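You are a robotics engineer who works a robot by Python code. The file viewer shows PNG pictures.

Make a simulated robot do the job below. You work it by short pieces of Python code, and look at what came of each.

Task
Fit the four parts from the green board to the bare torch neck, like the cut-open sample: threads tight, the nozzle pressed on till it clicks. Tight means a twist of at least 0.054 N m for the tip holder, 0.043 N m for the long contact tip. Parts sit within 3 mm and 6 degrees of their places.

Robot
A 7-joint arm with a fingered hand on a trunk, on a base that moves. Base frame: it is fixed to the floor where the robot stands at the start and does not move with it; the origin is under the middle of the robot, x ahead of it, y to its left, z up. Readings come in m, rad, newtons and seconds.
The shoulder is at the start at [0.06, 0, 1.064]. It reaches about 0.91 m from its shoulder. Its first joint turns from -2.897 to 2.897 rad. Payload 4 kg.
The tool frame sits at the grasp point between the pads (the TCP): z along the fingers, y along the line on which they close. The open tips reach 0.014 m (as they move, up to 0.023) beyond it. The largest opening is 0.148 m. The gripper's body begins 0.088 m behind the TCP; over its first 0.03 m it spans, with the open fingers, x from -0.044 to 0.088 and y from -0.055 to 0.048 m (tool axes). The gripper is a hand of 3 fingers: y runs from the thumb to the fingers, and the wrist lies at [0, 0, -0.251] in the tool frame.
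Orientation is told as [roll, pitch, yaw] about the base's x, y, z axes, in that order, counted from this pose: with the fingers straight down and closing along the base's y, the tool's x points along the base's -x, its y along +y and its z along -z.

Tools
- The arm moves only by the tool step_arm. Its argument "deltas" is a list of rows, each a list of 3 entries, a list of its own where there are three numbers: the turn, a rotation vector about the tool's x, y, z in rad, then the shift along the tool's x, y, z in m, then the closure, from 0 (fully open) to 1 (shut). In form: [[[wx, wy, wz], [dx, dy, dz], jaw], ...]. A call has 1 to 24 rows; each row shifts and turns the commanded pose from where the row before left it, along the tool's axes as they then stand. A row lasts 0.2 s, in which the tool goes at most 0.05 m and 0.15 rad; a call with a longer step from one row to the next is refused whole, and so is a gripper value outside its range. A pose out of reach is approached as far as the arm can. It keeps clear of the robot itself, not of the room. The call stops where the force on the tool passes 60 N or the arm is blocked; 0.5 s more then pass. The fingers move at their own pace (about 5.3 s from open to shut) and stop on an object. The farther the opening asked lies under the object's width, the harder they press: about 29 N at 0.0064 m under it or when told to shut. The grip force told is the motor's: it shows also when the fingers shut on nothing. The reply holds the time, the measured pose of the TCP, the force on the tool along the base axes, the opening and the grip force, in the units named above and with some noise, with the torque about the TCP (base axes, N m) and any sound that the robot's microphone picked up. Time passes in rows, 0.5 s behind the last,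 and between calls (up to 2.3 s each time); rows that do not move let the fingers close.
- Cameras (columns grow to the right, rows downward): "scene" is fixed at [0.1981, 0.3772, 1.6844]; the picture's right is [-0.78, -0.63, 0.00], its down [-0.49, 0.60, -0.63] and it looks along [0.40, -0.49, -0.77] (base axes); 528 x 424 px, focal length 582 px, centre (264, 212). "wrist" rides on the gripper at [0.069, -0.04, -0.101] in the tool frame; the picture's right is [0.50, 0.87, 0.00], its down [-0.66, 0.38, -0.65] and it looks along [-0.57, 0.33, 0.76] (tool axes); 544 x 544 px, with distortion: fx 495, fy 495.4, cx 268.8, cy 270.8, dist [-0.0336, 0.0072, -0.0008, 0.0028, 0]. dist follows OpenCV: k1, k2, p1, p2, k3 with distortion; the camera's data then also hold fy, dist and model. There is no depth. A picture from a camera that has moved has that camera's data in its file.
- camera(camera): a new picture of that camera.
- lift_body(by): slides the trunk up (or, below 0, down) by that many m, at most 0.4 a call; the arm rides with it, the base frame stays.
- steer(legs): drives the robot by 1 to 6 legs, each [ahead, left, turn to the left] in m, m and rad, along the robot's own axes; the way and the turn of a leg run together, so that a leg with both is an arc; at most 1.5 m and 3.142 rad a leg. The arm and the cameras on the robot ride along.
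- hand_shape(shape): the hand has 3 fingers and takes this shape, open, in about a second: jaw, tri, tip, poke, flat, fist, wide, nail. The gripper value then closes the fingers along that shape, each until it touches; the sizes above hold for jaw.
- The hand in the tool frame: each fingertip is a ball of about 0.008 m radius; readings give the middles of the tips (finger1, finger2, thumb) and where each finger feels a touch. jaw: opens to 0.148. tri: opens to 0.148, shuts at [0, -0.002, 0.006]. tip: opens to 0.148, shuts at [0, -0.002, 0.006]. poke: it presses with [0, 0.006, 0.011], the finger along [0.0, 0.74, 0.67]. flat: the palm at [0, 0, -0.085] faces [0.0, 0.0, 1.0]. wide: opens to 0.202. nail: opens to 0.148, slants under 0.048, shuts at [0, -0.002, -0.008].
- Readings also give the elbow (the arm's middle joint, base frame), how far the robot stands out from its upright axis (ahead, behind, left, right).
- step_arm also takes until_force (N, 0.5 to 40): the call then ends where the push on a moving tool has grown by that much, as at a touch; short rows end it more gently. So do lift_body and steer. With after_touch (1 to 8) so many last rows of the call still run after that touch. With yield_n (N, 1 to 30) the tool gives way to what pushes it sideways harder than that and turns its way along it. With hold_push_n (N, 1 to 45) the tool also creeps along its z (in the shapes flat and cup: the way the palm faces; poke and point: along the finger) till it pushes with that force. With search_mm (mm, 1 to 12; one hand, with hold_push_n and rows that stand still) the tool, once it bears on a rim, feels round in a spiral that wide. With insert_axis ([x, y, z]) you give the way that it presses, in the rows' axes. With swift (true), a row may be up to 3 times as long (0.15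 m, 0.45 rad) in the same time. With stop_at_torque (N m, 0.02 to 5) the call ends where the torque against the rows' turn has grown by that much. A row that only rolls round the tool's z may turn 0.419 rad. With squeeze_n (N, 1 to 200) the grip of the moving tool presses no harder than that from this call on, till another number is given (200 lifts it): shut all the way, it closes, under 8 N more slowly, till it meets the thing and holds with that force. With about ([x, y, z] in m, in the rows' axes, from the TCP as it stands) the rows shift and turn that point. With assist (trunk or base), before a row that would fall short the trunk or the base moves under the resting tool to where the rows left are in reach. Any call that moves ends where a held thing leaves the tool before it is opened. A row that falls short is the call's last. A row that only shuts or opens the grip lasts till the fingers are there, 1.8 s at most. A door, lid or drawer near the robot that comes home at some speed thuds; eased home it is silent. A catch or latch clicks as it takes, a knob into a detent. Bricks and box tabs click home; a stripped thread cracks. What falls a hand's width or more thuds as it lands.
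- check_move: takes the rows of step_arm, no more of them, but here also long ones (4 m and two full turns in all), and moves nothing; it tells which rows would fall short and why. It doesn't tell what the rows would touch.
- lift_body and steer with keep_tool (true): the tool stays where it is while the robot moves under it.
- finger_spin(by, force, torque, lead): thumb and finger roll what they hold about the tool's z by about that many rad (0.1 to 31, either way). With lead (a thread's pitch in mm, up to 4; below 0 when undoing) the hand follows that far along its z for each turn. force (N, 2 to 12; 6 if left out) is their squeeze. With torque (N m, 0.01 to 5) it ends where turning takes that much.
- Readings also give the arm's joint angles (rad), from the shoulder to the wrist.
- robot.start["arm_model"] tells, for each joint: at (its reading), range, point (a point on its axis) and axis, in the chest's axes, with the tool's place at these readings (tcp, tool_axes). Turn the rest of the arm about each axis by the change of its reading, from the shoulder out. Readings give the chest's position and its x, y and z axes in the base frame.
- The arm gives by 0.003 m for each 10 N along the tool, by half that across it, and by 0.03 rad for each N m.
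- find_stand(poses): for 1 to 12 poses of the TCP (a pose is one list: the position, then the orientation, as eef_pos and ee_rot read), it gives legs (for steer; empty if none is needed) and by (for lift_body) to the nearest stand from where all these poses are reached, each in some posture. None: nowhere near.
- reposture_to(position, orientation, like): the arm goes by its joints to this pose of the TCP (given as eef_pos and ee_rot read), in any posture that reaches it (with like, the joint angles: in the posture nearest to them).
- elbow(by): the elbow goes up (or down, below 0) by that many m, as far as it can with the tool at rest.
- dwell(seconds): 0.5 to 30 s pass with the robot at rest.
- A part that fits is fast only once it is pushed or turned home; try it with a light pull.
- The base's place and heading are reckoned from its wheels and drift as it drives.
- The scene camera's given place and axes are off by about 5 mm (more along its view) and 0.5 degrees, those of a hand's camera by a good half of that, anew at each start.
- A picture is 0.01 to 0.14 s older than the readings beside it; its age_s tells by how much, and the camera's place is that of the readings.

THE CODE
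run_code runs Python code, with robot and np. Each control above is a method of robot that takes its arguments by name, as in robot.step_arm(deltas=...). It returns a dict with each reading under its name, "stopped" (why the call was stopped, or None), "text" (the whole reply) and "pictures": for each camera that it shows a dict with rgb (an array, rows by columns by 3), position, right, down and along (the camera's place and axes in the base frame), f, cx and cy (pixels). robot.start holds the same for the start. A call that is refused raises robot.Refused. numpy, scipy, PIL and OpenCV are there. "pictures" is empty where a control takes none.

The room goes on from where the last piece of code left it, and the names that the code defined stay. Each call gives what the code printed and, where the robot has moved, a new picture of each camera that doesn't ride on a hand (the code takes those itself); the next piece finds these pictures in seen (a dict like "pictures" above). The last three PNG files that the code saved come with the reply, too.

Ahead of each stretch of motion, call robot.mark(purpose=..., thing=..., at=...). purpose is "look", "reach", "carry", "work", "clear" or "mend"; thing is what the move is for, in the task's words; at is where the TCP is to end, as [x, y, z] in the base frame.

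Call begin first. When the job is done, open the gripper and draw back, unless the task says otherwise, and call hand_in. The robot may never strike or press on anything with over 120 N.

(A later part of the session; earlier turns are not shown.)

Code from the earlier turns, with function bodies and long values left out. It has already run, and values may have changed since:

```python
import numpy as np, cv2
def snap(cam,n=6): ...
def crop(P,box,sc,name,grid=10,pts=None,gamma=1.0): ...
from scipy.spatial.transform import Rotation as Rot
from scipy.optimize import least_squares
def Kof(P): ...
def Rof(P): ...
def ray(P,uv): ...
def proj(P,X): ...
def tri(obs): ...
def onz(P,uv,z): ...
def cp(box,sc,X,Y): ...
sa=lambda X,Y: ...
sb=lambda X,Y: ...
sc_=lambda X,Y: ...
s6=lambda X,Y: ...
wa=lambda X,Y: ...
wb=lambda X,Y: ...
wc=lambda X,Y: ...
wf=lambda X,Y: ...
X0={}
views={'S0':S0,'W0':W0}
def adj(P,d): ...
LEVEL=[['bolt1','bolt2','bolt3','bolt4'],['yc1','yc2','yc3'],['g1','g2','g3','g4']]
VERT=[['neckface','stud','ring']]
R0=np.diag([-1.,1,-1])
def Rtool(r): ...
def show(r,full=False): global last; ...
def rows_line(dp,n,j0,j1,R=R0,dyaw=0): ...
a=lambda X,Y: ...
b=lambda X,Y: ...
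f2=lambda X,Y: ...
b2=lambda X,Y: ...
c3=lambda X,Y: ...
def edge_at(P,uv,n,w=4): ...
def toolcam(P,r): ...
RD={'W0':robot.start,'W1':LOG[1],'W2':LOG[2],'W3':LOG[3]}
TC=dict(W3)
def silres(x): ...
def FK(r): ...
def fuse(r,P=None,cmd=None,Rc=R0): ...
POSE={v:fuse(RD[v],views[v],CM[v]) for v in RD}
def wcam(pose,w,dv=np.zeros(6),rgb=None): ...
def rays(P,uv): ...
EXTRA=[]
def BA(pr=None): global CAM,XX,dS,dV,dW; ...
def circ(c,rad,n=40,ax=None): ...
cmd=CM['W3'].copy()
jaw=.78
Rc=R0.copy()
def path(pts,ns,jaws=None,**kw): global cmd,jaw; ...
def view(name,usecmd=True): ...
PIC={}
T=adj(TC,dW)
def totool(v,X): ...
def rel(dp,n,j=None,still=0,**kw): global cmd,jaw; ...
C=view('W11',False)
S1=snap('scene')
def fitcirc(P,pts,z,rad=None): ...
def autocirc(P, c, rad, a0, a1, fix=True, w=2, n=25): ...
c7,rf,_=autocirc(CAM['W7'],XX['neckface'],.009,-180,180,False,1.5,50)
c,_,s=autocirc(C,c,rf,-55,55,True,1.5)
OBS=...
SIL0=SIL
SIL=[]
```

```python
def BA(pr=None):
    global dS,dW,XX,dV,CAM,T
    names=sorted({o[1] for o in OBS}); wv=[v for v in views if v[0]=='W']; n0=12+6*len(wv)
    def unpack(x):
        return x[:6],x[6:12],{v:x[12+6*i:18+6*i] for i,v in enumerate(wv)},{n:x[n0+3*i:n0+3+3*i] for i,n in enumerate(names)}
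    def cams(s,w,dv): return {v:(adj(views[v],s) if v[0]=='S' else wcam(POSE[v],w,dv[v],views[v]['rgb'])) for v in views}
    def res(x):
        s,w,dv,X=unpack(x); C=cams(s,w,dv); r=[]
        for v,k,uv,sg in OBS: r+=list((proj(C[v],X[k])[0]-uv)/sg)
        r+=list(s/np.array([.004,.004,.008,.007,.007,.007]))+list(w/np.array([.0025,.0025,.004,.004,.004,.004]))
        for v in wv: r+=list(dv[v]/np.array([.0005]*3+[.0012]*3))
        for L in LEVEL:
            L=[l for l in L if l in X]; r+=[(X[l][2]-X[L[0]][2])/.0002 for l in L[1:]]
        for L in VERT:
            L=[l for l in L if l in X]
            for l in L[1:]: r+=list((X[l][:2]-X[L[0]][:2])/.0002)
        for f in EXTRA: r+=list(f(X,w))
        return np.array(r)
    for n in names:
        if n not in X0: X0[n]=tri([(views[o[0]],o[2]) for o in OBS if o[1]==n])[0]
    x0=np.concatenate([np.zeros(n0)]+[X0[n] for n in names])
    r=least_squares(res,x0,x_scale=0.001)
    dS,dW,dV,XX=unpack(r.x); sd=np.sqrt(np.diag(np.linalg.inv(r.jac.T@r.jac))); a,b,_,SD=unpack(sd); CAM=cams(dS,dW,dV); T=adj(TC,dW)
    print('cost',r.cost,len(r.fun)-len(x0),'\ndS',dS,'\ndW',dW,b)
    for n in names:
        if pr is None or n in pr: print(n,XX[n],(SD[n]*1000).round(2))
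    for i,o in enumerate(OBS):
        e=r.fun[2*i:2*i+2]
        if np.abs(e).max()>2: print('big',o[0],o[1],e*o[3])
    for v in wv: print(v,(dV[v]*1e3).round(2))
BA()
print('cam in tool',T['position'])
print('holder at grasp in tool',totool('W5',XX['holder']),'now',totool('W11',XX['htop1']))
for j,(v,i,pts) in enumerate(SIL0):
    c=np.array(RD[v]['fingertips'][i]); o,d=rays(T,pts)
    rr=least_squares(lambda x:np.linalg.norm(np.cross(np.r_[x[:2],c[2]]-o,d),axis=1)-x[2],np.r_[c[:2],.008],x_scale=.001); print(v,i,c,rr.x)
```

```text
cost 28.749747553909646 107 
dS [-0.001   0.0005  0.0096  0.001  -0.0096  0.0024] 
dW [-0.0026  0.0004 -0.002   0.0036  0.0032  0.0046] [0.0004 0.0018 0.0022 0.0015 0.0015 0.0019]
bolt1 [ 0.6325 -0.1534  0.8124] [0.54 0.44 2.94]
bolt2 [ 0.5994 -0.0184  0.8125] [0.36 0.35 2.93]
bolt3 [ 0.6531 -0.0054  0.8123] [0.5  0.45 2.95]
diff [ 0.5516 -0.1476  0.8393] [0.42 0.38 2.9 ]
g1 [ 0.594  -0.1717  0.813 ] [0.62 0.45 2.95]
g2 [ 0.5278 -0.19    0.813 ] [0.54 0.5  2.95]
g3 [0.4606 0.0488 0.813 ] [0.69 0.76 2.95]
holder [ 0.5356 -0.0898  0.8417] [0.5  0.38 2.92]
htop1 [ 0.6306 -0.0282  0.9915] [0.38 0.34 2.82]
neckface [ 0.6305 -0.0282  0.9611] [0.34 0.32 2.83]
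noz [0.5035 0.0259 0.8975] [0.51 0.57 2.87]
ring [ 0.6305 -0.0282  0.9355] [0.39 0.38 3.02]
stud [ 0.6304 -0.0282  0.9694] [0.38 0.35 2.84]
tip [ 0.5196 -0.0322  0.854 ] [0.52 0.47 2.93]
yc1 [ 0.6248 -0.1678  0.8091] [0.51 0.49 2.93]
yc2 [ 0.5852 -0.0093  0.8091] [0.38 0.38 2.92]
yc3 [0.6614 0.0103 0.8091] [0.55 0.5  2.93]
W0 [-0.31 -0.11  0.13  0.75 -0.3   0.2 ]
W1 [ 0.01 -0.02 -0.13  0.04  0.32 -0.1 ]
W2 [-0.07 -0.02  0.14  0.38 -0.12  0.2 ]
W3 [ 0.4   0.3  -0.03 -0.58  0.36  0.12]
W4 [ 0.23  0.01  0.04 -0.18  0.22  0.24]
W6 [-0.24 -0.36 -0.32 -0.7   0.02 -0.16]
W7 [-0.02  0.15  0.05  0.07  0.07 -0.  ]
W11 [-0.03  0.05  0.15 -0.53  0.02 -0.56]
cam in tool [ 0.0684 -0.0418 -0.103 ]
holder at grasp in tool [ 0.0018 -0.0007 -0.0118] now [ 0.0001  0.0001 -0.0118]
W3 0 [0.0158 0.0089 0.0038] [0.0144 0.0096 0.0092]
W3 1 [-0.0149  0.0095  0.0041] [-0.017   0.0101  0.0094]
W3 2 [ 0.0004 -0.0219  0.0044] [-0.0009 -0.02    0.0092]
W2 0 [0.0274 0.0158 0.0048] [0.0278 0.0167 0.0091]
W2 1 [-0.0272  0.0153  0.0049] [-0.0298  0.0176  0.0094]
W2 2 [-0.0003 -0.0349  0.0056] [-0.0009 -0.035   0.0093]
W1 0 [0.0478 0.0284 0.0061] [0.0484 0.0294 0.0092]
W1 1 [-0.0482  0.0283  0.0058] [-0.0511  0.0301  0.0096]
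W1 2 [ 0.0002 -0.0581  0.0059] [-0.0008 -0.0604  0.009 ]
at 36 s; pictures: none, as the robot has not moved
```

```python
r=show(robot.finger_spin(by=19,force=10,torque=0.08,lead=1.25),True)
C=view('W12',False); 
crop(C,(200,130,350,310),6,'b.png',pts=proj(C,np.vstack([circ(XX['neckface'],.0093),circ(XX['neckface']+[0,0,.028],.0041)])))
S2=snap('scene'); crop(S2,(190,175,250,240),14,'a.png')
```

```text
time_s: 86.3
eef_pos: [0.631, -0.0277, 0.9745]
ee_rot: [-0.006, -0.001, 2.085]
contact_force: [-0.2, -0.8, 0.1]
mean force: [-0.26, 0.06, 0.52]
wrist_torque: [0.02, -0.03, 0.03]
opening: 0.0156
grasp_force: 0.1
shape: tip
fingertips: [[0.0135, 0.0058, 0.0053], [-0.012, 0.0093, 0.0063], [-0.0001, -0.015, 0.0058]]
joint angles: [-0.246, 0.785, -0.553, 1.159, 0.403, 1.295, 2.349]
elbow: [0.3164, 0.0441, 1.28]
trunk travel left (down, up): [-0.499, 0.091]
robot x, y, heading: [0.001, 0.0006, -0.0]
stands out: [0.726, 0.285, 0.315, 0.261]
chest position: [0.0004, -0.0, 1.063]
chest axes: [[1.0, 0.0, -0.0001], [0.0, 1.0, -0.0001], [0.0001, 0.0001, 1.0]]
fingers rolled: 13.631
strokes: 7
stopped: the twist at the wrist rose to the torque asked for
W12 pose [ 0.6311 -0.0276  0.9744] [-0.0033 -0.0076  2.0844] cmd [ 0.6325 -0.0266  0.9827]
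at 86 s; pictures: scene, b.png, a.png
```

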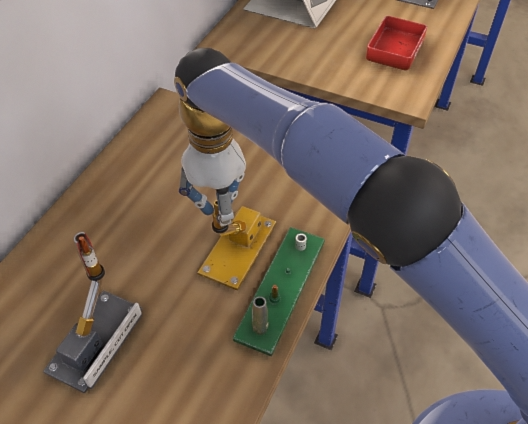

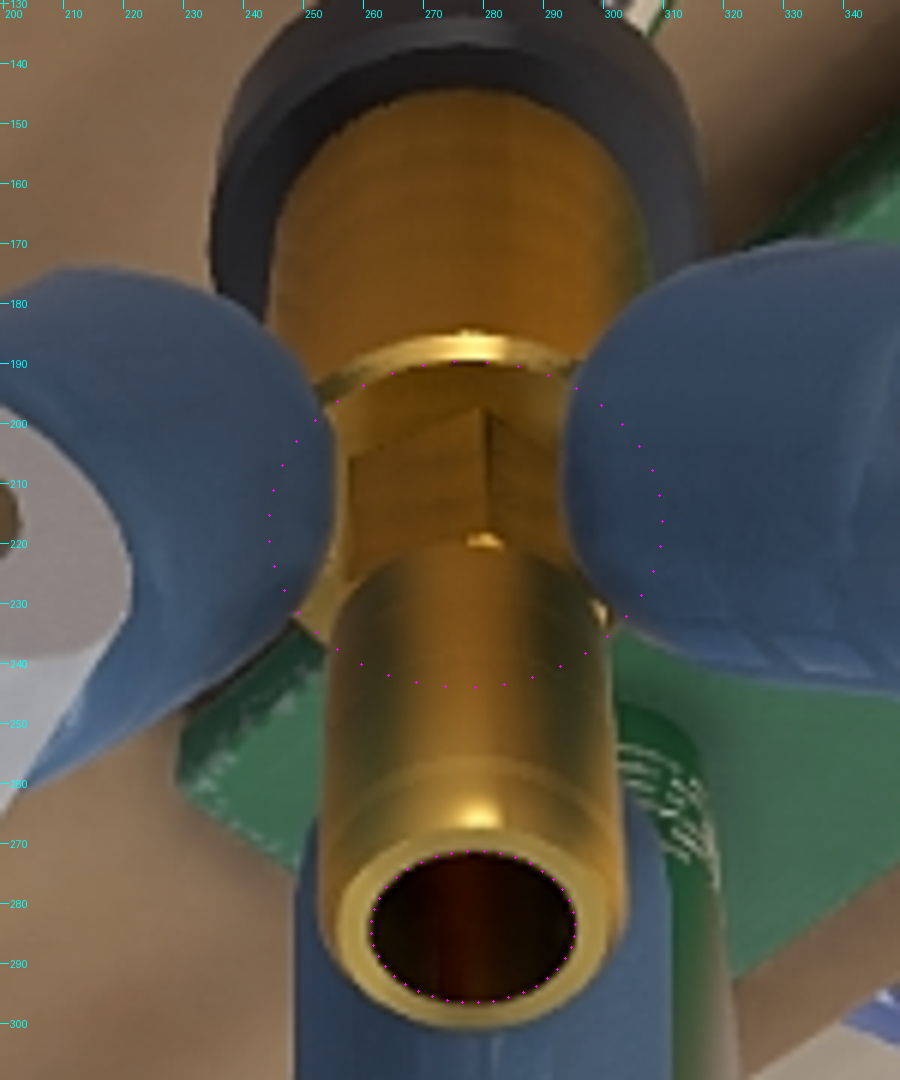

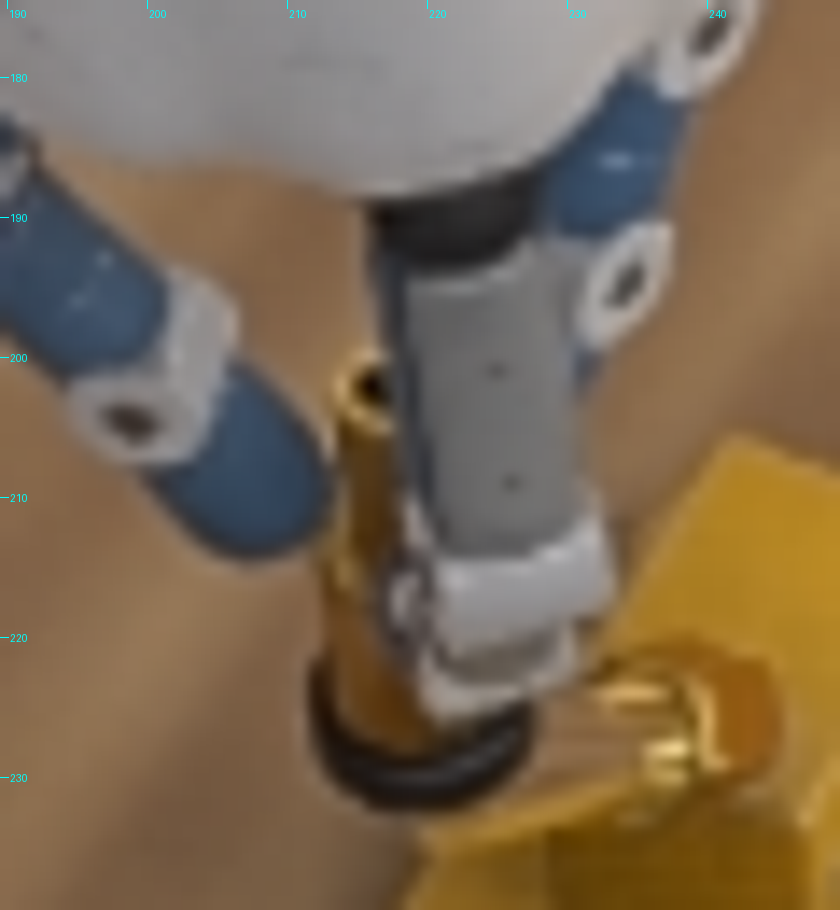

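```python
def cornerdrop(P,ztop,c0,uv,rc=.00647,rb=.0041):
    c,rad,s=autocirc(P,np.r_[c0[:2],ztop],rb,-180,180,False,2.5,40)
    out=[]
    for q in uv:
        zs=np.arange(ztop-.034,ztop-.022,.00005); dd=np.array([np.linalg.norm(onz(P,q,z)[:2]-c[:2]) for z in zs]); out.append(ztop-zs[np.abs(dd-rc).argmin()])
    return c,rad,np.array(out)
print(cornerdrop(CAM['W4'],XX['holder'][2],XX['holder'],[cp((210,160),8,527,175)]))
print(cornerdrop(C,XX['neckface'][2]+.028,XX['neckface'],[cp((200,130),6,481,408)]))
print(autocirc(C,XX['neckface'],.0093,-35,25,True,1.5))
print(autocirc(CAM['W7'],XX['neckface'],.0093,-180,180,False,1.5))
print(cornerdrop(CAM['W11'],XX['htop1'][2],XX['neckface'],[cp((200,130),6,460,376)]))
crop(C,(240,175,315,245),14,'b.png',gamma=.55)
crop(C,(0,0,544,544),2,'a.png',grid=50,pts=proj(C,np.array(list(XX.values()))))
```

```text
(array([ 0.5357, -0.0898,  0.8417]), np.float64(0.004121272227124736), array([0.0283]))
(array([ 0.6305, -0.0282,  0.9891]), np.float64(0.00416344861469772), array([0.0288]))
(array([ 0.6306, -0.0283,  0.9611]), np.float64(0.00929955613681806), np.float64(5.60003015088563e-05))
(array([ 0.6309, -0.028 ,  0.9611]), np.float64(0.009348750512259786), np.float64(0.00011399290565673068))
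(array([ 0.6304, -0.0283,  0.9915]), np.float64(0.004133685712553868), array([0.0284]))
at 86 s; pictures: b.png, a.png
```

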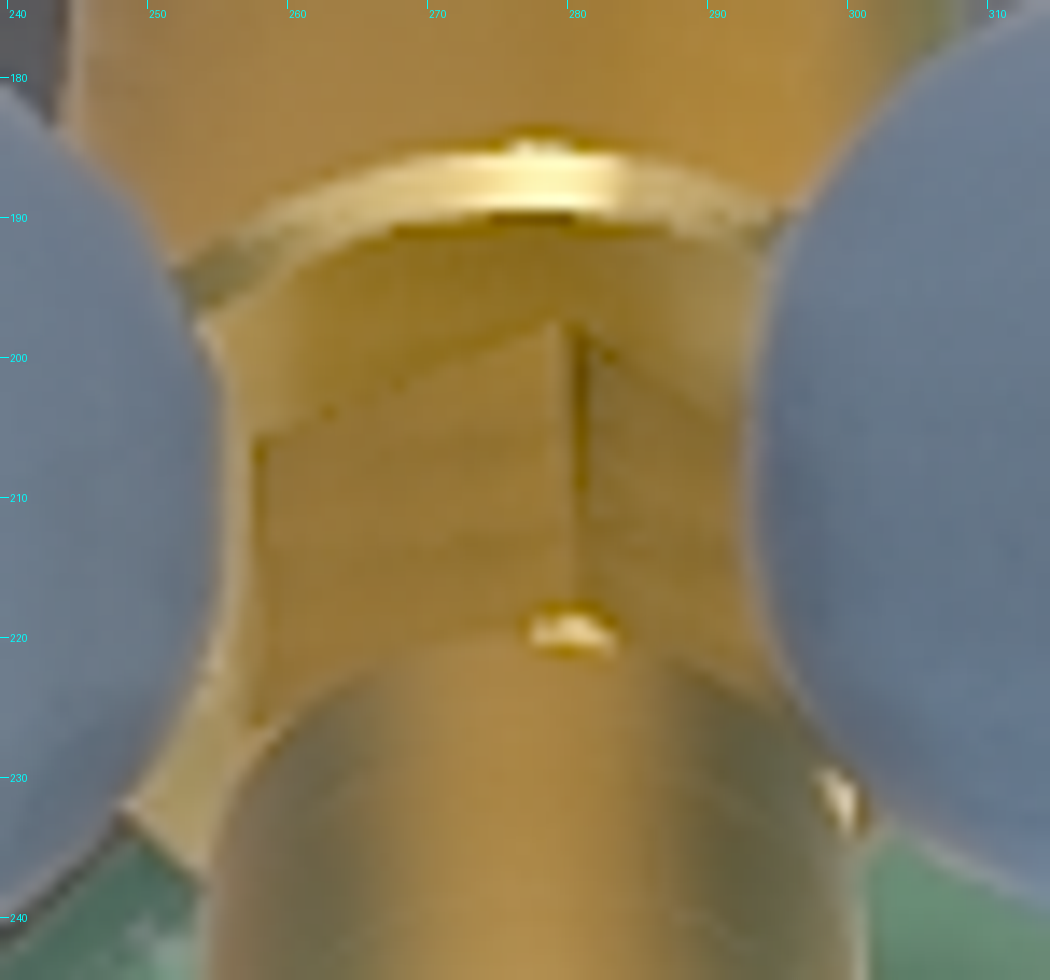

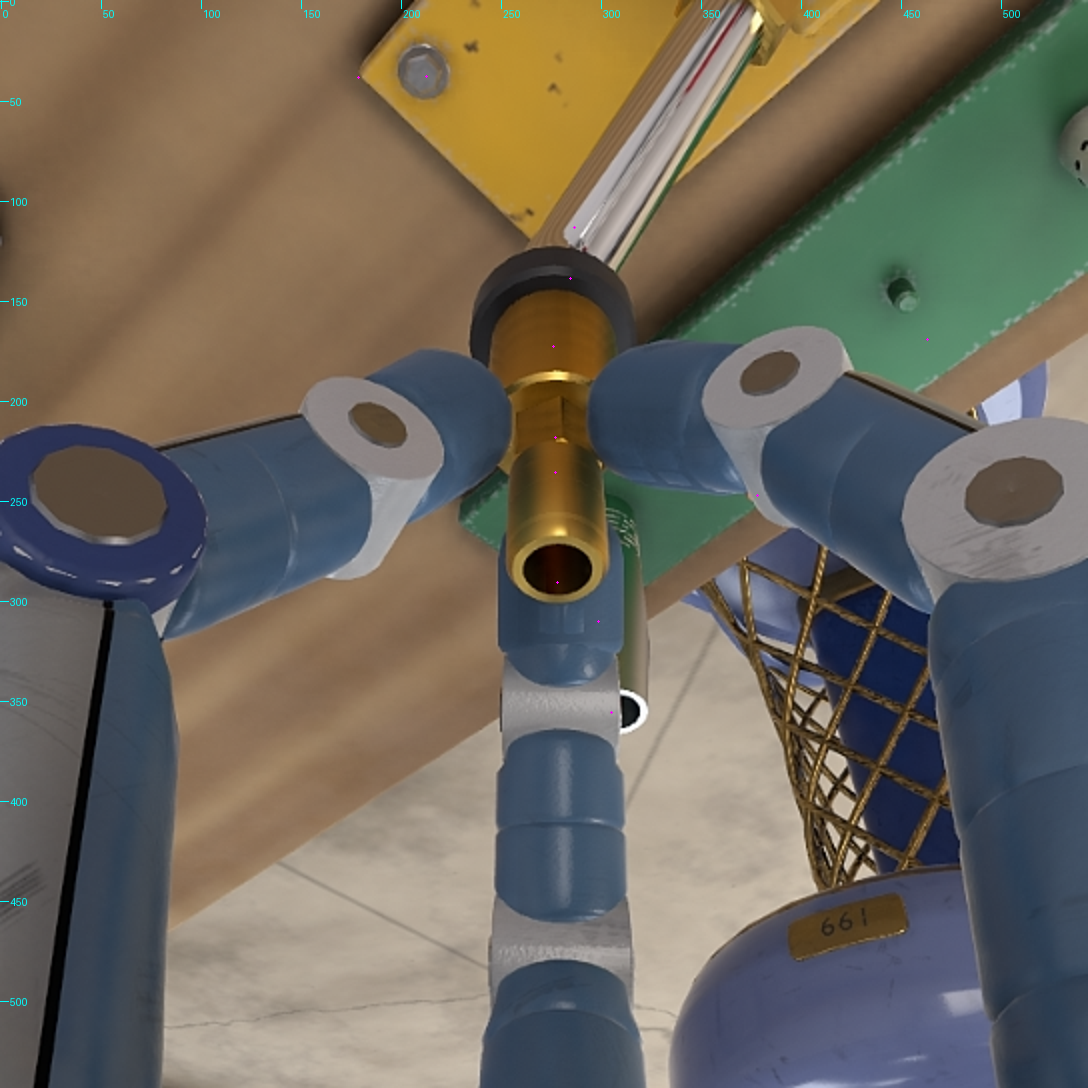

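```python
views['W12']=PIC['W12']
c,_,_=autocirc(C,XX['neckface'],.00935,-35,25,True,1.5); OBS+=[('W12','neckface',proj(C,c)[0],.6),('W12','yc3',f2(361,77),.8),('W12','bolt3',f2(423,75),.7)]
def Ryaw(y): return Rot.from_rotvec([0,0,y]).as_matrix()@R0
def go(segs,check=False,**kw):
    # segs: (point, n, jaw, R or None)
    global cmd,jaw,Rc
    rows=[];c=cmd.copy();j=jaw;R=Rc.copy()
    for p,n,j1,R1 in segs:
        w=np.zeros(3) if R1 is None else Rot.from_matrix(R.T@R1).as_rotvec()/n; dp=(np.array(p)-c)/n
        for i in range(n):
            rows.append([list(map(float,w)),list(map(float,R.T@dp)),float(j+(j1-j)*(i+1)/n)]); R=R@Rot.from_rotvec(w).as_matrix()
        c=np.array(p,float); j=j1
    if check: print(robot.check_move(deltas=rows)['text']); return
    r=robot.step_arm(deltas=rows,**kw); cmd=c;jaw=j;Rc=R
    return show(r)
cmd,Rc=POSE['W12'][0].copy(),POSE['W12'][1].copy(); jaw=.89
robot.mark(purpose='clear',thing='tip holder',at=[0.631,-0.028,1.012])
go([([.631,-.0276,1.012],3,.84,None)])
robot.mark(purpose='reach',thing='gas diffuser (white part)',at=[0.5516,-0.1476,0.836])
go([([.60,-.075,1.012],4,.80,Ryaw(1.52)),([.565,-.128,.97],5,.77,Ryaw(.8)),([.5516,-.1476,.875],6,.77,Ryaw(0))])
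C=view('W13'); d=XX['diff']
crop(C,(200,100,350,260),6,'b.png',pts=proj(C,np.vstack([circ(d,.0095),circ(d,.0068),circ(d-[0,0,.025],.0095)])))
```

```text
time_s: 87.4
eef_pos: [0.6306, -0.028, 1.0136]
ee_rot: [-0.006, -0.001, 2.085]
contact_force: [-0.4, 0.0, -0.3]
wrist_torque: [0.01, 0.0, 0.0]
opening: 0.0236
grasp_force: 0.2
fingertips: [[0.0174, 0.0101, 0.0062], [-0.0169, 0.0101, 0.0061], [0.0003, -0.0199, 0.006]]
joints allow a turn about the tool's z of: [0.698, -5.934]
time_s: 90.1
eef_pos: [0.5624, -0.1322, 0.9542]
ee_rot: [0.001, -0.002, 0.662]
contact_force: [-0.1, 0.3, -0.2]
wrist_torque: [-0.02, -0.01, 0.01]
opening: 0.0338
grasp_force: 0.0
fingertips: [[0.0221, 0.0135, 0.0052], [-0.0222, 0.0126, 0.0054], [0.0, -0.0243, 0.0056]]
out of reach, approached as far as the arm can: row 11 (row 11: joint 7 at its end (1 is at the shoulder); short by 0.015 m and 0.122 rad)
joints allow a turn about the tool's z of: [0.0, -6.283]
W13 pose [ 0.5599 -0.135   0.9368] [0.0011 0.     0.5224] cmd [ 0.5516 -0.1476  0.875 ]
at 90 s; pictures: scene, b.png
```

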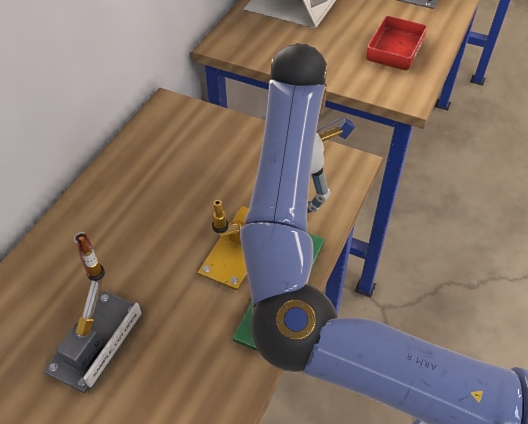

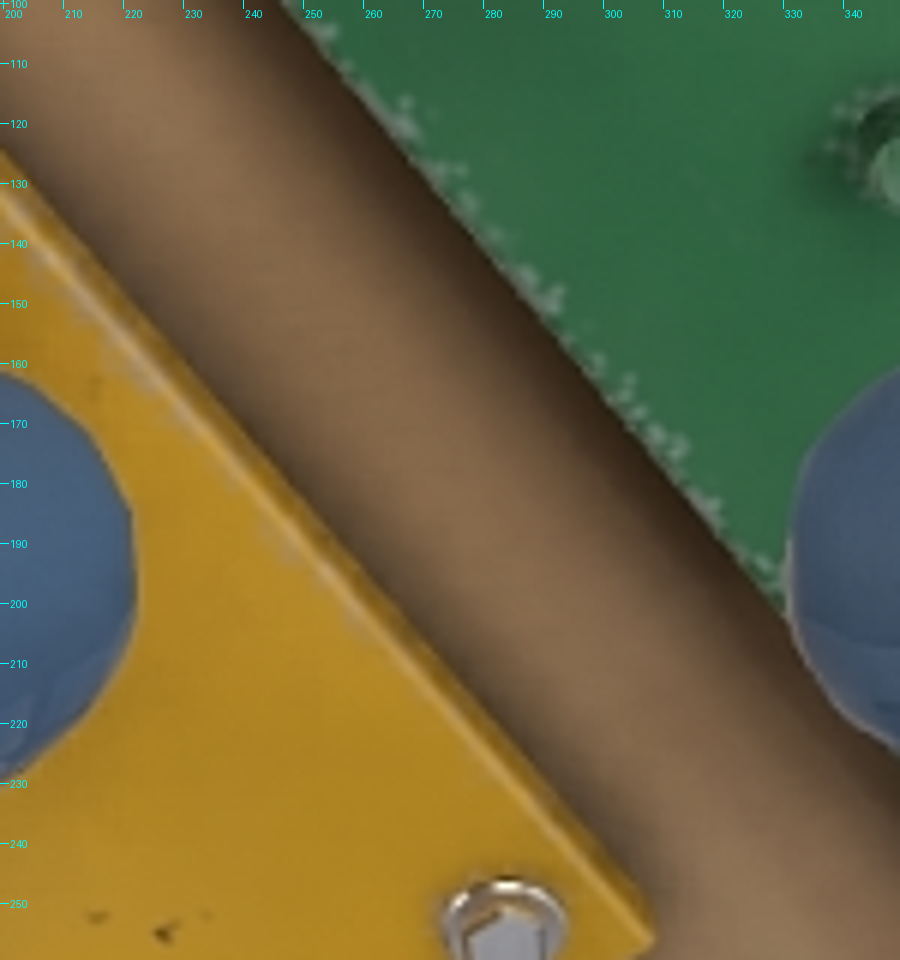

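```python
print(last['text'])
cmd,Rc=fuse(last,PIC['W13']); print(cmd,Rot.from_matrix(Rc@R0.T).as_rotvec())
go([([.556,-.141,.92],8,.77,Ryaw(2.8)),([.5516,-.1476,.88],8,.77,Ryaw(4.9))],check=True)
crop(PIC['W13'],(0,0,544,544),1.5,'a.png',grid=50)
```

```text
time_s: 90.1
eef_pos: [0.5624, -0.1322, 0.9542]
ee_rot: [0.001, -0.002, 0.662]
contact_force: [-0.1, 0.3, -0.2]
wrist_torque: [-0.02, -0.01, 0.01]
opening: 0.0338
grasp_force: 0.0
shape: tip
fingertips: [[0.0221, 0.0135, 0.0052], [-0.0222, 0.0126, 0.0054], [0.0, -0.0243, 0.0056]]
joint angles: [-0.449, 1.499, -1.895, 1.473, 1.529, 1.901, 3.005]
elbow: [0.3772, 0.1161, 1.1016]
out of reach, approached as far as the arm can: row 11 (row 11: joint 7 at its end (1 is at the shoulder); short by 0.015 m and 0.122 rad)
joints allow a turn about the tool's z of: [0.0, -6.283]
trunk travel left (down, up): [-0.499, 0.091]
robot x, y, heading: [0.001, 0.0006, -0.0]
stands out: [0.613, 0.285, 0.315, 0.261]
chest position: [-0.0008, -0.0001, 1.0629]
chest axes: [[1.0, 0.0001, -0.0002], [-0.0001, 1.0, -0.0001], [0.0002, 0.0001, 1.0]]
[ 0.5622 -0.1315  0.954 ] [ 0.0014 -0.0005  0.6628]
every row is in reach
fingertips at the last pose, as now bent (base frame): [[0.56, -0.124, 0.874], [0.568, -0.167, 0.874], [0.526, -0.153, 0.874]]
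at 90 s; pictures: scene, a.png
```

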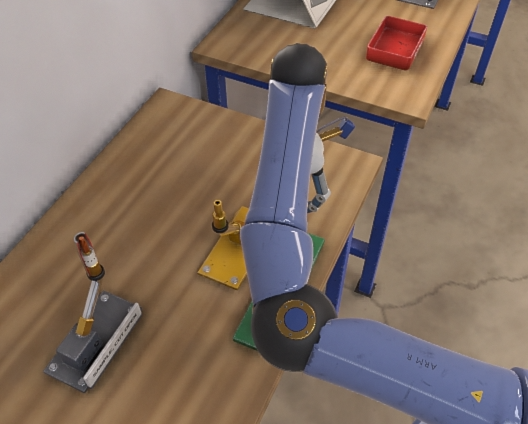

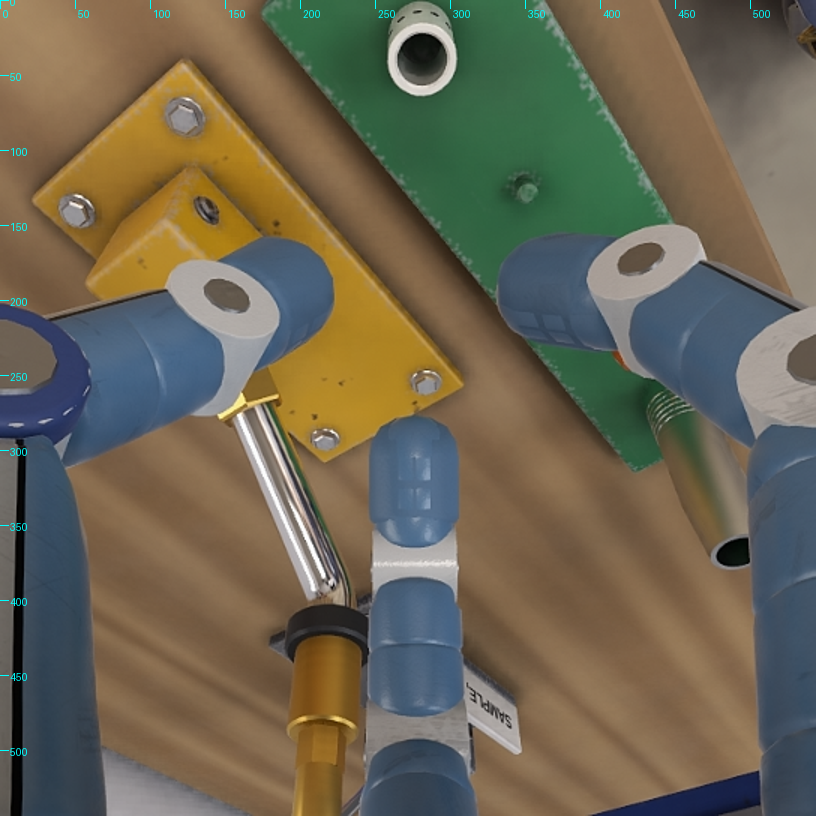

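```python
def FKq(q): return FK({'joint angles':q,'chest axes':last['chest axes'],'chest position':last['chest position']})
def IK(p,R,q0,w=.01):
    def f(q):
        a,B=FKq(q); return np.r_[(a-p)*10,Rot.from_matrix(B@R.T).as_rotvec()*3,w*(q-q0)]
    return least_squares(f,q0).x
qa=np.array(last['joint angles'])
qb=IK(np.array([.5516,-.1476,.90]),R0,np.array([.15,.6,-.15,1.7,.1,.85,-1.9])); print(qb)
for s in np.linspace(0,1,11):
    p,R=FKq(qa+(qb-qa)*s); print(round(s,1),p,R[:,2],p+R@TC['position'])
```

```text
[ 0.1903  0.6459 -0.1443  1.5562  0.1071  0.9472 -1.9393]
0.0 [ 0.5614 -0.1311  0.9541] [ 0.     0.001 -1.   ] [ 0.5314 -0.2045  1.0552]
0.1 [ 0.5348 -0.1673  0.9282] [-0.0665  0.0498 -0.9965] [ 0.543  -0.2513  1.025 ]
0.2 [ 0.5082 -0.1895  0.9027] [-0.1323  0.1002 -0.9861] [ 0.5568 -0.2696  0.9907]
0.3 [ 0.4853 -0.2003  0.88  ] [-0.1918  0.1445 -0.9707] [ 0.5679 -0.2585  0.9592]
0.4 [ 0.4685 -0.2025  0.8618] [-0.2403  0.1754 -0.9547] [ 0.5693 -0.2241  0.9384]
0.5 [ 0.4597 -0.1991  0.8491] [-0.2726  0.1875 -0.9437] [ 0.5551 -0.1791  0.9328]
0.6 [ 0.46   -0.1925  0.8427] [-0.2831  0.1787 -0.9423] [ 0.5249 -0.1403  0.9405]
0.7 [ 0.4699 -0.184   0.8433] [-0.2657  0.1504 -0.9523] [ 0.4868 -0.1221  0.9546]
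0.8 [ 0.4893 -0.1741  0.852 ] [-0.2145  0.1068 -0.9709] [ 0.4567 -0.1301  0.9683]
0.9 [ 0.5172 -0.1624  0.8703] [-0.1259  0.0541 -0.9906] [ 0.4522 -0.1575  0.981 ]
1.0 [ 0.5516 -0.1476  0.9   ] [ 0. -0. -1.] [ 0.4828 -0.1867  1.0012]
at 90 s; pictures: none, as the robot has not moved
```

```python
robot.mark(purpose='mend',thing='gas diffuser (white part): unwind the wrist from its end stop',at=[0.5516,-0.1476,0.915])
go([([.557,-.14,.937],8,.77,Ryaw(2.9)),([.5516,-.1476,.92],8,.77,Ryaw(5.1))],swift=True)
print(last['joint angles'],last['elbow'])
```

```text
time_s: 93.6
eef_pos: [0.5517, -0.1486, 0.9203]
ee_rot: [0.001, 0.002, -1.186]
contact_force: [0.0, 0.1, 0.4]
wrist_torque: [0.0, -0.04, 0.02]
opening: 0.0338
grasp_force: 0.1
fingertips: [[0.0221, 0.0135, 0.0052], [-0.0222, 0.0126, 0.0054], [0.0, -0.0243, 0.0056]]
joints allow a turn about the tool's z of: [4.363, -2.967]
[-0.422, 0.984, -1.216, 1.546, 0.951, 1.293, -1.312] [0.3339, 0.0851, 1.2391]
at 94 s; pictures: scene
```

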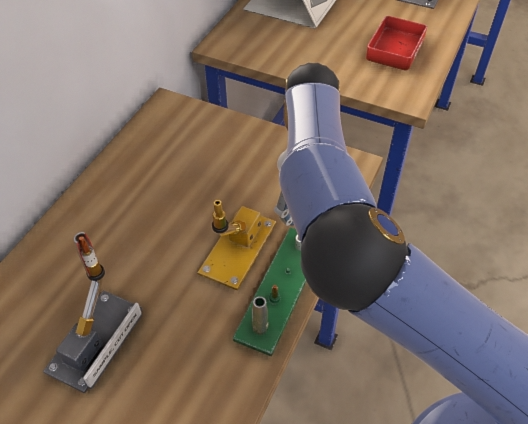

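```python
robot.mark(purpose='reach',thing='gas diffuser (white part)',at=[0.5516,-0.1476,0.835])
C=view('W14')
c,rad,s=autocirc(C,XX['diff'],.0095,100,260,True,4); print('diffuser seen at',c,s)
if np.linalg.norm(c-XX['diff'])<.002:
    go([([.5516,-.1474,.86],4,.77,None),([.5516,-.1474,.835],3,.77,None)])
    C=view('W15'); print(last['joint angles'],last['elbow'])
    print(autocirc(C,XX['diff'],.0095,90,270,True,4))
crop(C,(190,150,360,330),6,'b.png',pts=proj(C,np.vstack([circ(d,.0095),circ(d,.0068),circ(d-[0,0,.025],.0095)])))
```

```text
W14 pose [ 0.5511 -0.1479  0.9203] [ 0.0021  0.001  -1.1853] cmd [ 0.5516 -0.1476  0.92  ]
diffuser seen at [ 0.5528 -0.1482  0.8393] 4.366369572634426e-05
time_s: 95.5
eef_pos: [0.5502, -0.1483, 0.8349]
ee_rot: [-0.001, 0.002, -1.19]
contact_force: [-0.1, -0.5, -0.4]
wrist_torque: [0.03, 0.03, -0.02]
opening: 0.0338
grasp_force: 0.1
fingertips: [[0.0221, 0.0135, 0.0052], [-0.0222, 0.0126, 0.0054], [0.0, -0.0243, 0.0056]]
joints allow a turn about the tool's z of: [4.363, -2.967]
W15 pose [ 0.5512 -0.1475  0.8348] [ 0.0009  0.0015 -1.1888] cmd [ 0.5516 -0.1474  0.835 ]
[-0.393, 1.112, -1.121, 1.593, 1.079, 1.161, -1.37] [0.3588, 0.0872, 1.201]
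(array([ 0.552 , -0.1482,  0.8393]), np.float64(0.009514468277420968), np.float64(4.9353740351387584e-05))
at 95 s; pictures: scene, b.png
```

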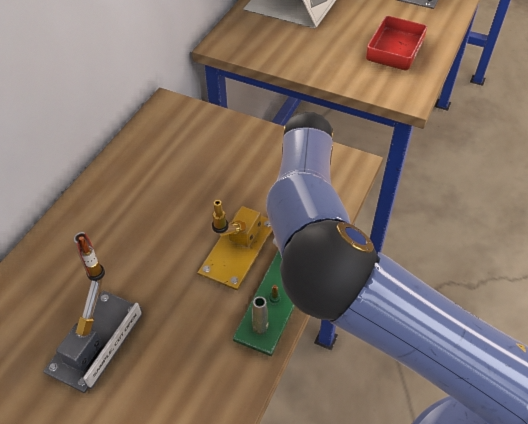

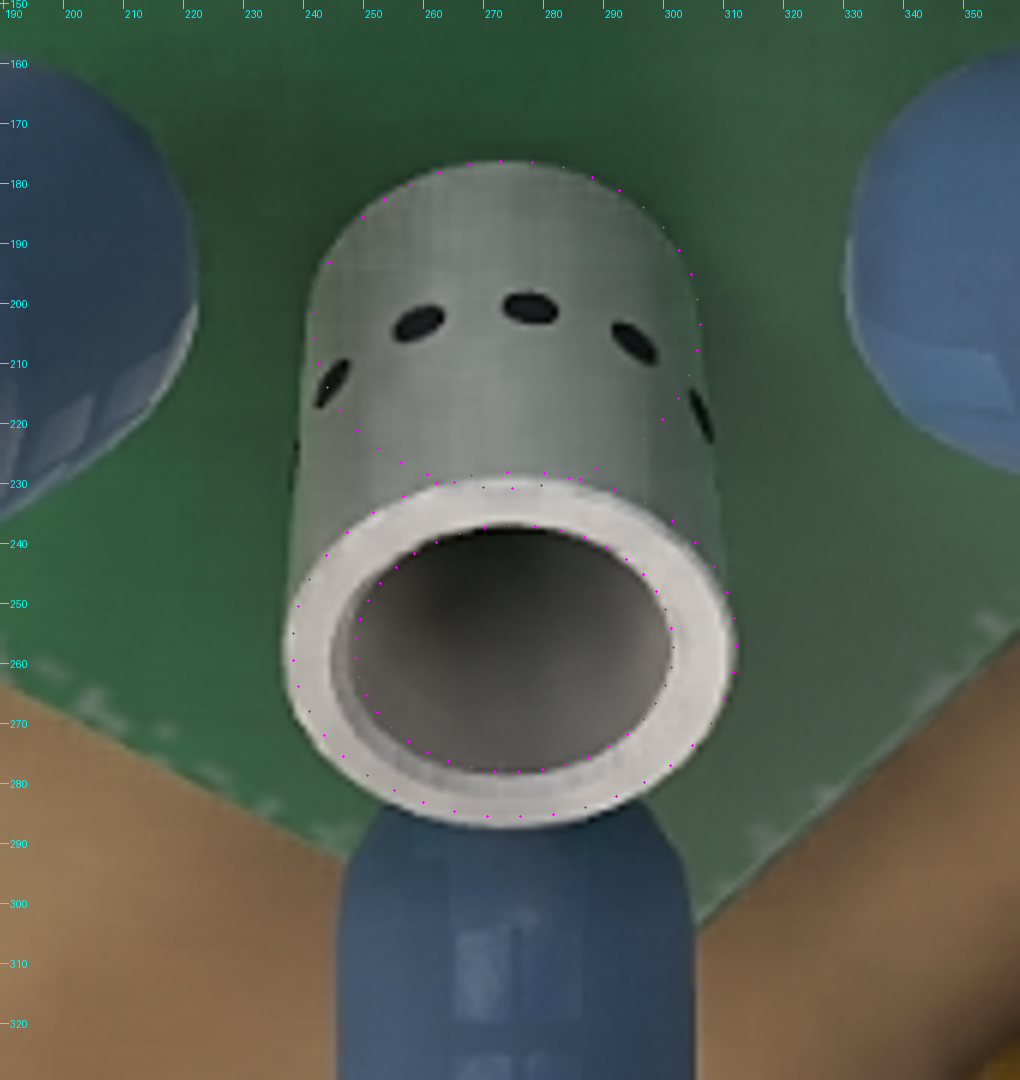

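```python
g=[.5523,-.1479,.835]
go([(g,1,.82,None),(g,1,1,None),(g,3,1,None)],squeeze_n=10)
C=view('W16')
crop(C,(190,150,360,330),6,'b.png',pts=proj(C,np.vstack([circ(d,.0095),circ(d,.0068),circ(d-[0,0,.025],.0095)])))
```

```text
time_s: 97.6
eef_pos: [0.5518, -0.1465, 0.834]
ee_rot: [-0.001, 0.002, -1.19]
contact_force: [0.2, 0.1, -0.3]
mean force: [-0.08, 0.16, 0.22]
wrist_torque: [0.0, -0.02, -0.02]
opening: 0.014
grasp_force: 10.1
fingertips: [[0.0121, 0.007, 0.0064], [-0.0145, 0.0082, 0.006], [0.0006, -0.0147, 0.0056]]
touch: [[0.0073, 0.0052, 0.0064], [-0.0099, 0.0033, 0.0053], [-0.0011, -0.0095, 0.0054]]
joints allow a turn about the tool's z of: [4.363, -2.967]
W16 pose [ 0.5518 -0.1471  0.8348] [ 0.0007  0.0016 -1.1893] cmd [ 0.5523 -0.1479  0.835 ]
at 98 s; pictures: scene, b.png
```

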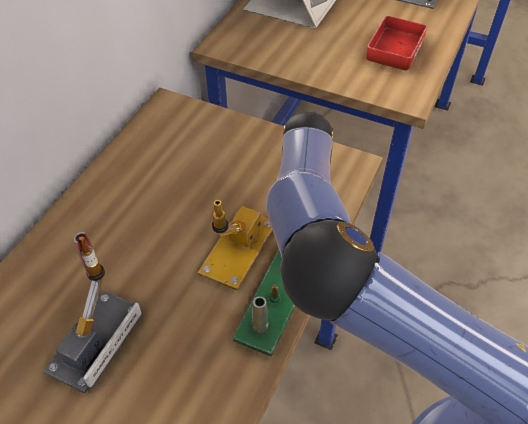

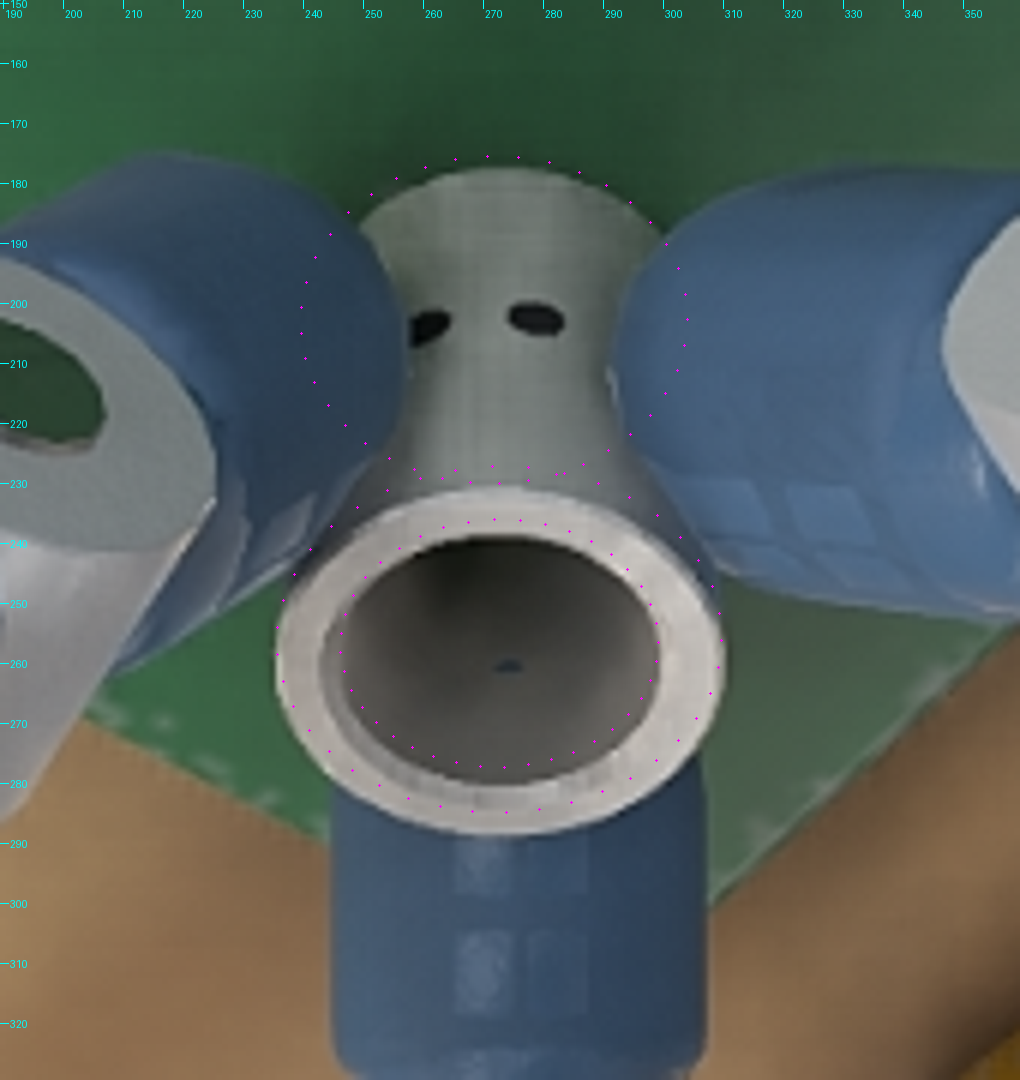

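```python
robot.mark(purpose='carry',thing='gas diffuser (white part)',at=[0.6305,-0.0282,0.982])
go([([.5523,-.1479,.86],3,1,None),([.562,-.133,.95],3,1,None),([.592,-.088,1.012],3,1,None),([.6305,-.0272,1.02],4,1,None)])
C=view('W17')
def T_(P): Q=dict(T);Q['rgb']=P['rgb'];return Q
N=XX['neckface']; HT=N+[0,0,.028]
p=POSE['W17'][0]; zt=p[2]+(XX['diff'][2]-.8348)
dt=autocirc(C,np.r_[p[:2]+[.0004,-.001],zt],.0096,-180,180,False,4,50); print('top',dt)
db=autocirc(C,dt[0]-[0,0,.025],dt[1],-35,35,True,3); print('bottom',db)
crop(C,(200,90,350,300),5,'b.png',pts=proj(C,np.vstack([circ(dt[0],dt[1]),circ(db[0],db[1]),circ(HT,.0041),circ(N,.00935)])))
print(last['joint angles'],last['elbow'])
```

```text
time_s: 100.7
eef_pos: [0.6301, -0.028, 1.02]
ee_rot: [-0.002, 0.0, -1.19]
contact_force: [-0.5, 0.0, -1.5]
wrist_torque: [-0.02, -0.04, 0.0]
opening: 0.014
grasp_force: 10.2
fingertips: [[0.0121, 0.007, 0.0064], [-0.0145, 0.0082, 0.006], [0.0006, -0.0144, 0.0061]]
touch: [[0.0074, 0.0047, 0.0063], [-0.0095, 0.0042, 0.0055], [-0.0012, -0.0093, 0.0059]]
joints allow a turn about the tool's z of: [4.014, -2.269]
W17 pose [ 0.6304 -0.0278  1.0195] [-0.0009  0.0017 -1.1894] cmd [ 0.6305 -0.0272  1.02  ]
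top (array([ 0.6313, -0.0291,  1.024 ]), np.float64(0.009604875723763997), np.float64(0.000112748812842387))
bottom (array([ 0.6311, -0.0284,  0.999 ]), np.float64(0.00960470289712808), np.float64(3.884132400422967e-05))
[-0.469, 0.993, -1.239, 1.051, 0.915, 1.607, -0.874] [0.3327, 0.1021, 1.2368]
at 101 s; pictures: scene, b.png
```

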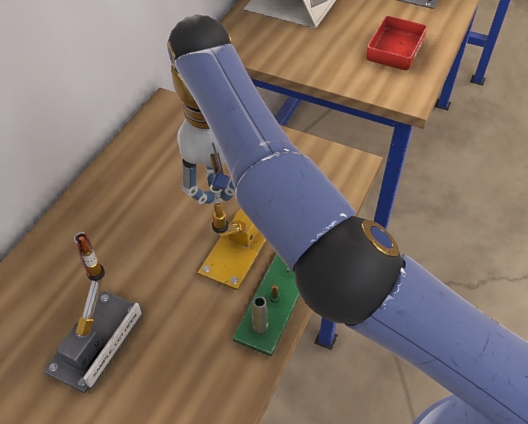

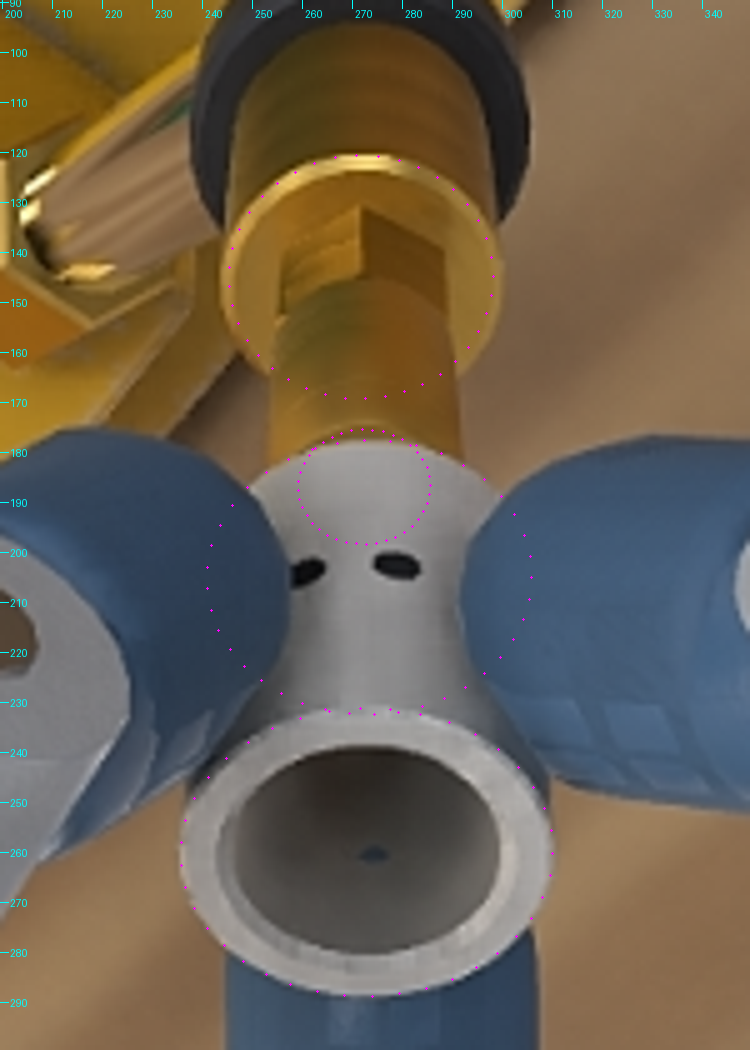

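```python
print(autocirc(C,N+[.001,-.0007,0],.00935,-100,100,True,1.5))
go([([.6307,-.0275,1.012],2,1,None),([.6307,-.0275,1.004],4,1,None),([.6307,-.0275,.980],9,1,None)],until_force=4)
C=view('W18',False)
crop(C,(200,120,350,310),5,'b.png',pts=proj(C,np.vstack([circ(HT,.0041),circ(N,.00935)])))
```

```text
(array([ 0.6315, -0.0288,  0.9611]), np.float64(0.009360435403153572), np.float64(0.00012259193080057146))
time_s: 104.5
eef_pos: [0.6291, -0.0278, 0.9818]
ee_rot: [-0.001, 0.0, -1.19]
contact_force: [-0.4, -0.4, 1.8]
wrist_torque: [-0.03, -0.01, -0.01]
opening: 0.0144
grasp_force: 10.0
fingertips: [[0.0121, 0.007, 0.0064], [-0.0124, 0.0079, 0.0063], [0.0006, -0.0144, 0.0061]]
touch: [[0.0074, 0.0036, 0.0063], [-0.0097, 0.0043, 0.0056], [-0.001, -0.0093, 0.006]]
joints allow a turn about the tool's z of: [4.014, -2.269]
stopped in row 15: the force on the tool changed by as much as was asked; the commanded pose now lies on the row's line, as far along as the tool got
W18 pose [ 0.63   -0.0275  0.9816] [-0.      0.0012 -1.19  ] cmd [ 0.6307 -0.0275  0.98  ]
at 104 s; pictures: scene, b.png
```

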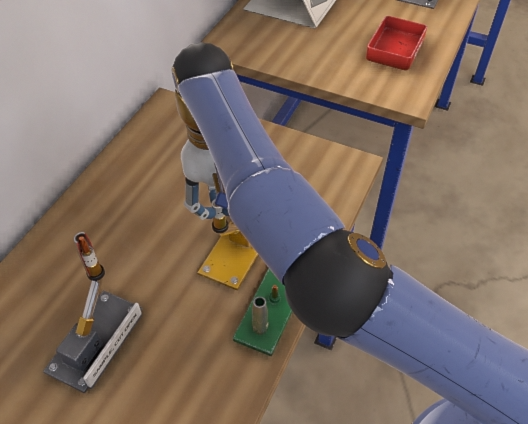

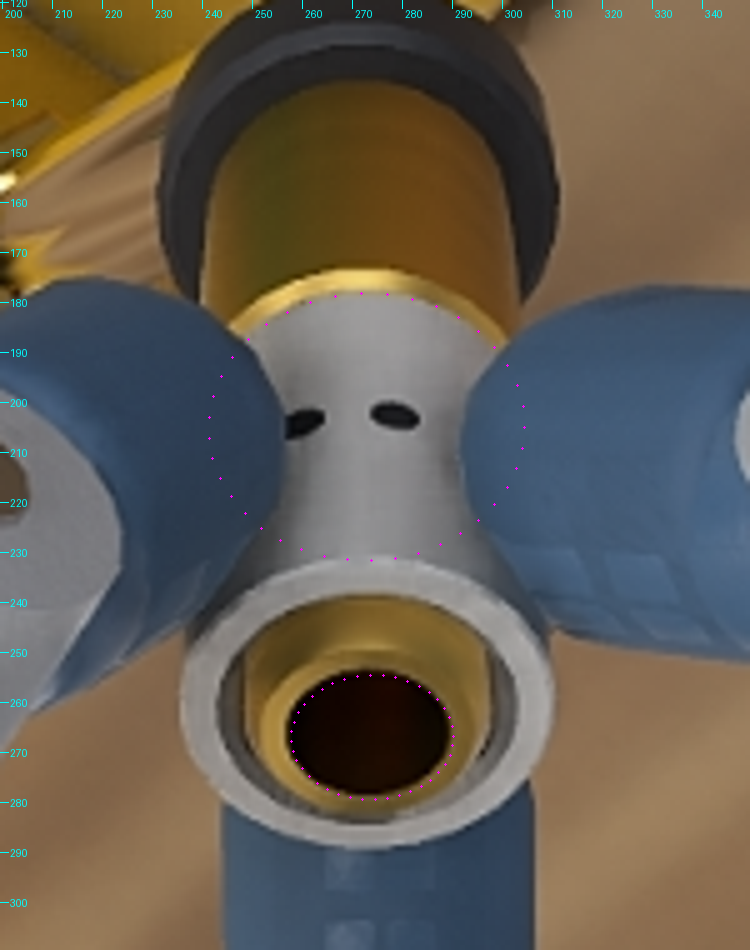

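```python
cmd[2]=.9815; jaw=.88
robot.mark(purpose='clear',thing='gas diffuser (white part)',at=[0.6307,-0.0275,1.012])
go([(cmd.copy(),1,.81,None),([.6307,-.0275,1.012],3,.81,None)])
C=view('W19'); crop(C,(200,90,350,250),5,'a.png')
robot.mark(purpose='reach',thing='contact tip',at=[0.5196,-0.0322,0.84])
segs=[([.585,-.032,1.005],3,.81,Ryaw(-.8)),([.535,-.034,.96],4,.81,Ryaw(-.28)),([.5196,-.0322,.915],3,.82,Ryaw(.1)),([.5196,-.0322,.875],3,.83,None)]
go(segs,check=True); go(segs)
C=view('W20'); t=XX['tip']; print(last['joint angles'],last['elbow'])
crop(C,(225,105,325,235),8,'b.png',pts=proj(C,np.vstack([circ(t,.003)]+[t-[0,0,z]+[0.004,-.007,0] for z in np.arange(0,.045,.005)])),gamma=.6)
```

```text
time_s: 106.5
eef_pos: [0.6307, -0.028, 1.013]
ee_rot: [-0.001, 0.0, -1.19]
contact_force: [0.1, -0.1, -0.2]
wrist_torque: [0.0, -0.01, -0.01]
opening: 0.0279
grasp_force: 0.2
fingertips: [[0.0192, 0.0111, 0.0055], [-0.0187, 0.0109, 0.0066], [0.0, -0.0216, 0.0059]]
joints allow a turn about the tool's z of: [4.014, -2.269]
W19 pose [ 0.6304 -0.0279  1.0127] [-0.0001  0.0004 -1.189 ] cmd [ 0.6307 -0.0275  1.012 ]
every row is in reach
fingertips at the last pose, as now bent (base frame): [[0.5, -0.023, 0.87], [0.537, -0.019, 0.87], [0.522, -0.054, 0.87]]
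time_s: 109.4
eef_pos: [0.5199, -0.034, 0.8762]
ee_rot: [0.004, 0.004, 0.096]
contact_force: [0.5, -0.4, 1.1]
wrist_torque: [0.03, -0.01, -0.03]
opening: 0.025
grasp_force: 0.0
fingertips: [[0.0176, 0.0098, 0.0061], [-0.018, 0.0098, 0.0059], [0.0, -0.0209, 0.006]]
joints allow a turn about the tool's z of: [5.585, -2.094]
W20 pose [ 0.5197 -0.0336  0.8757] [0.0031 0.0042 0.0965] cmd [ 0.5196 -0.0322  0.875 ]
[-0.628, 0.798, -0.979, 1.806, 0.792, 0.993, -2.353] [0.2856, 0.1282, 1.2838]
at 109 s; pictures: scene, a.png, b.png
```

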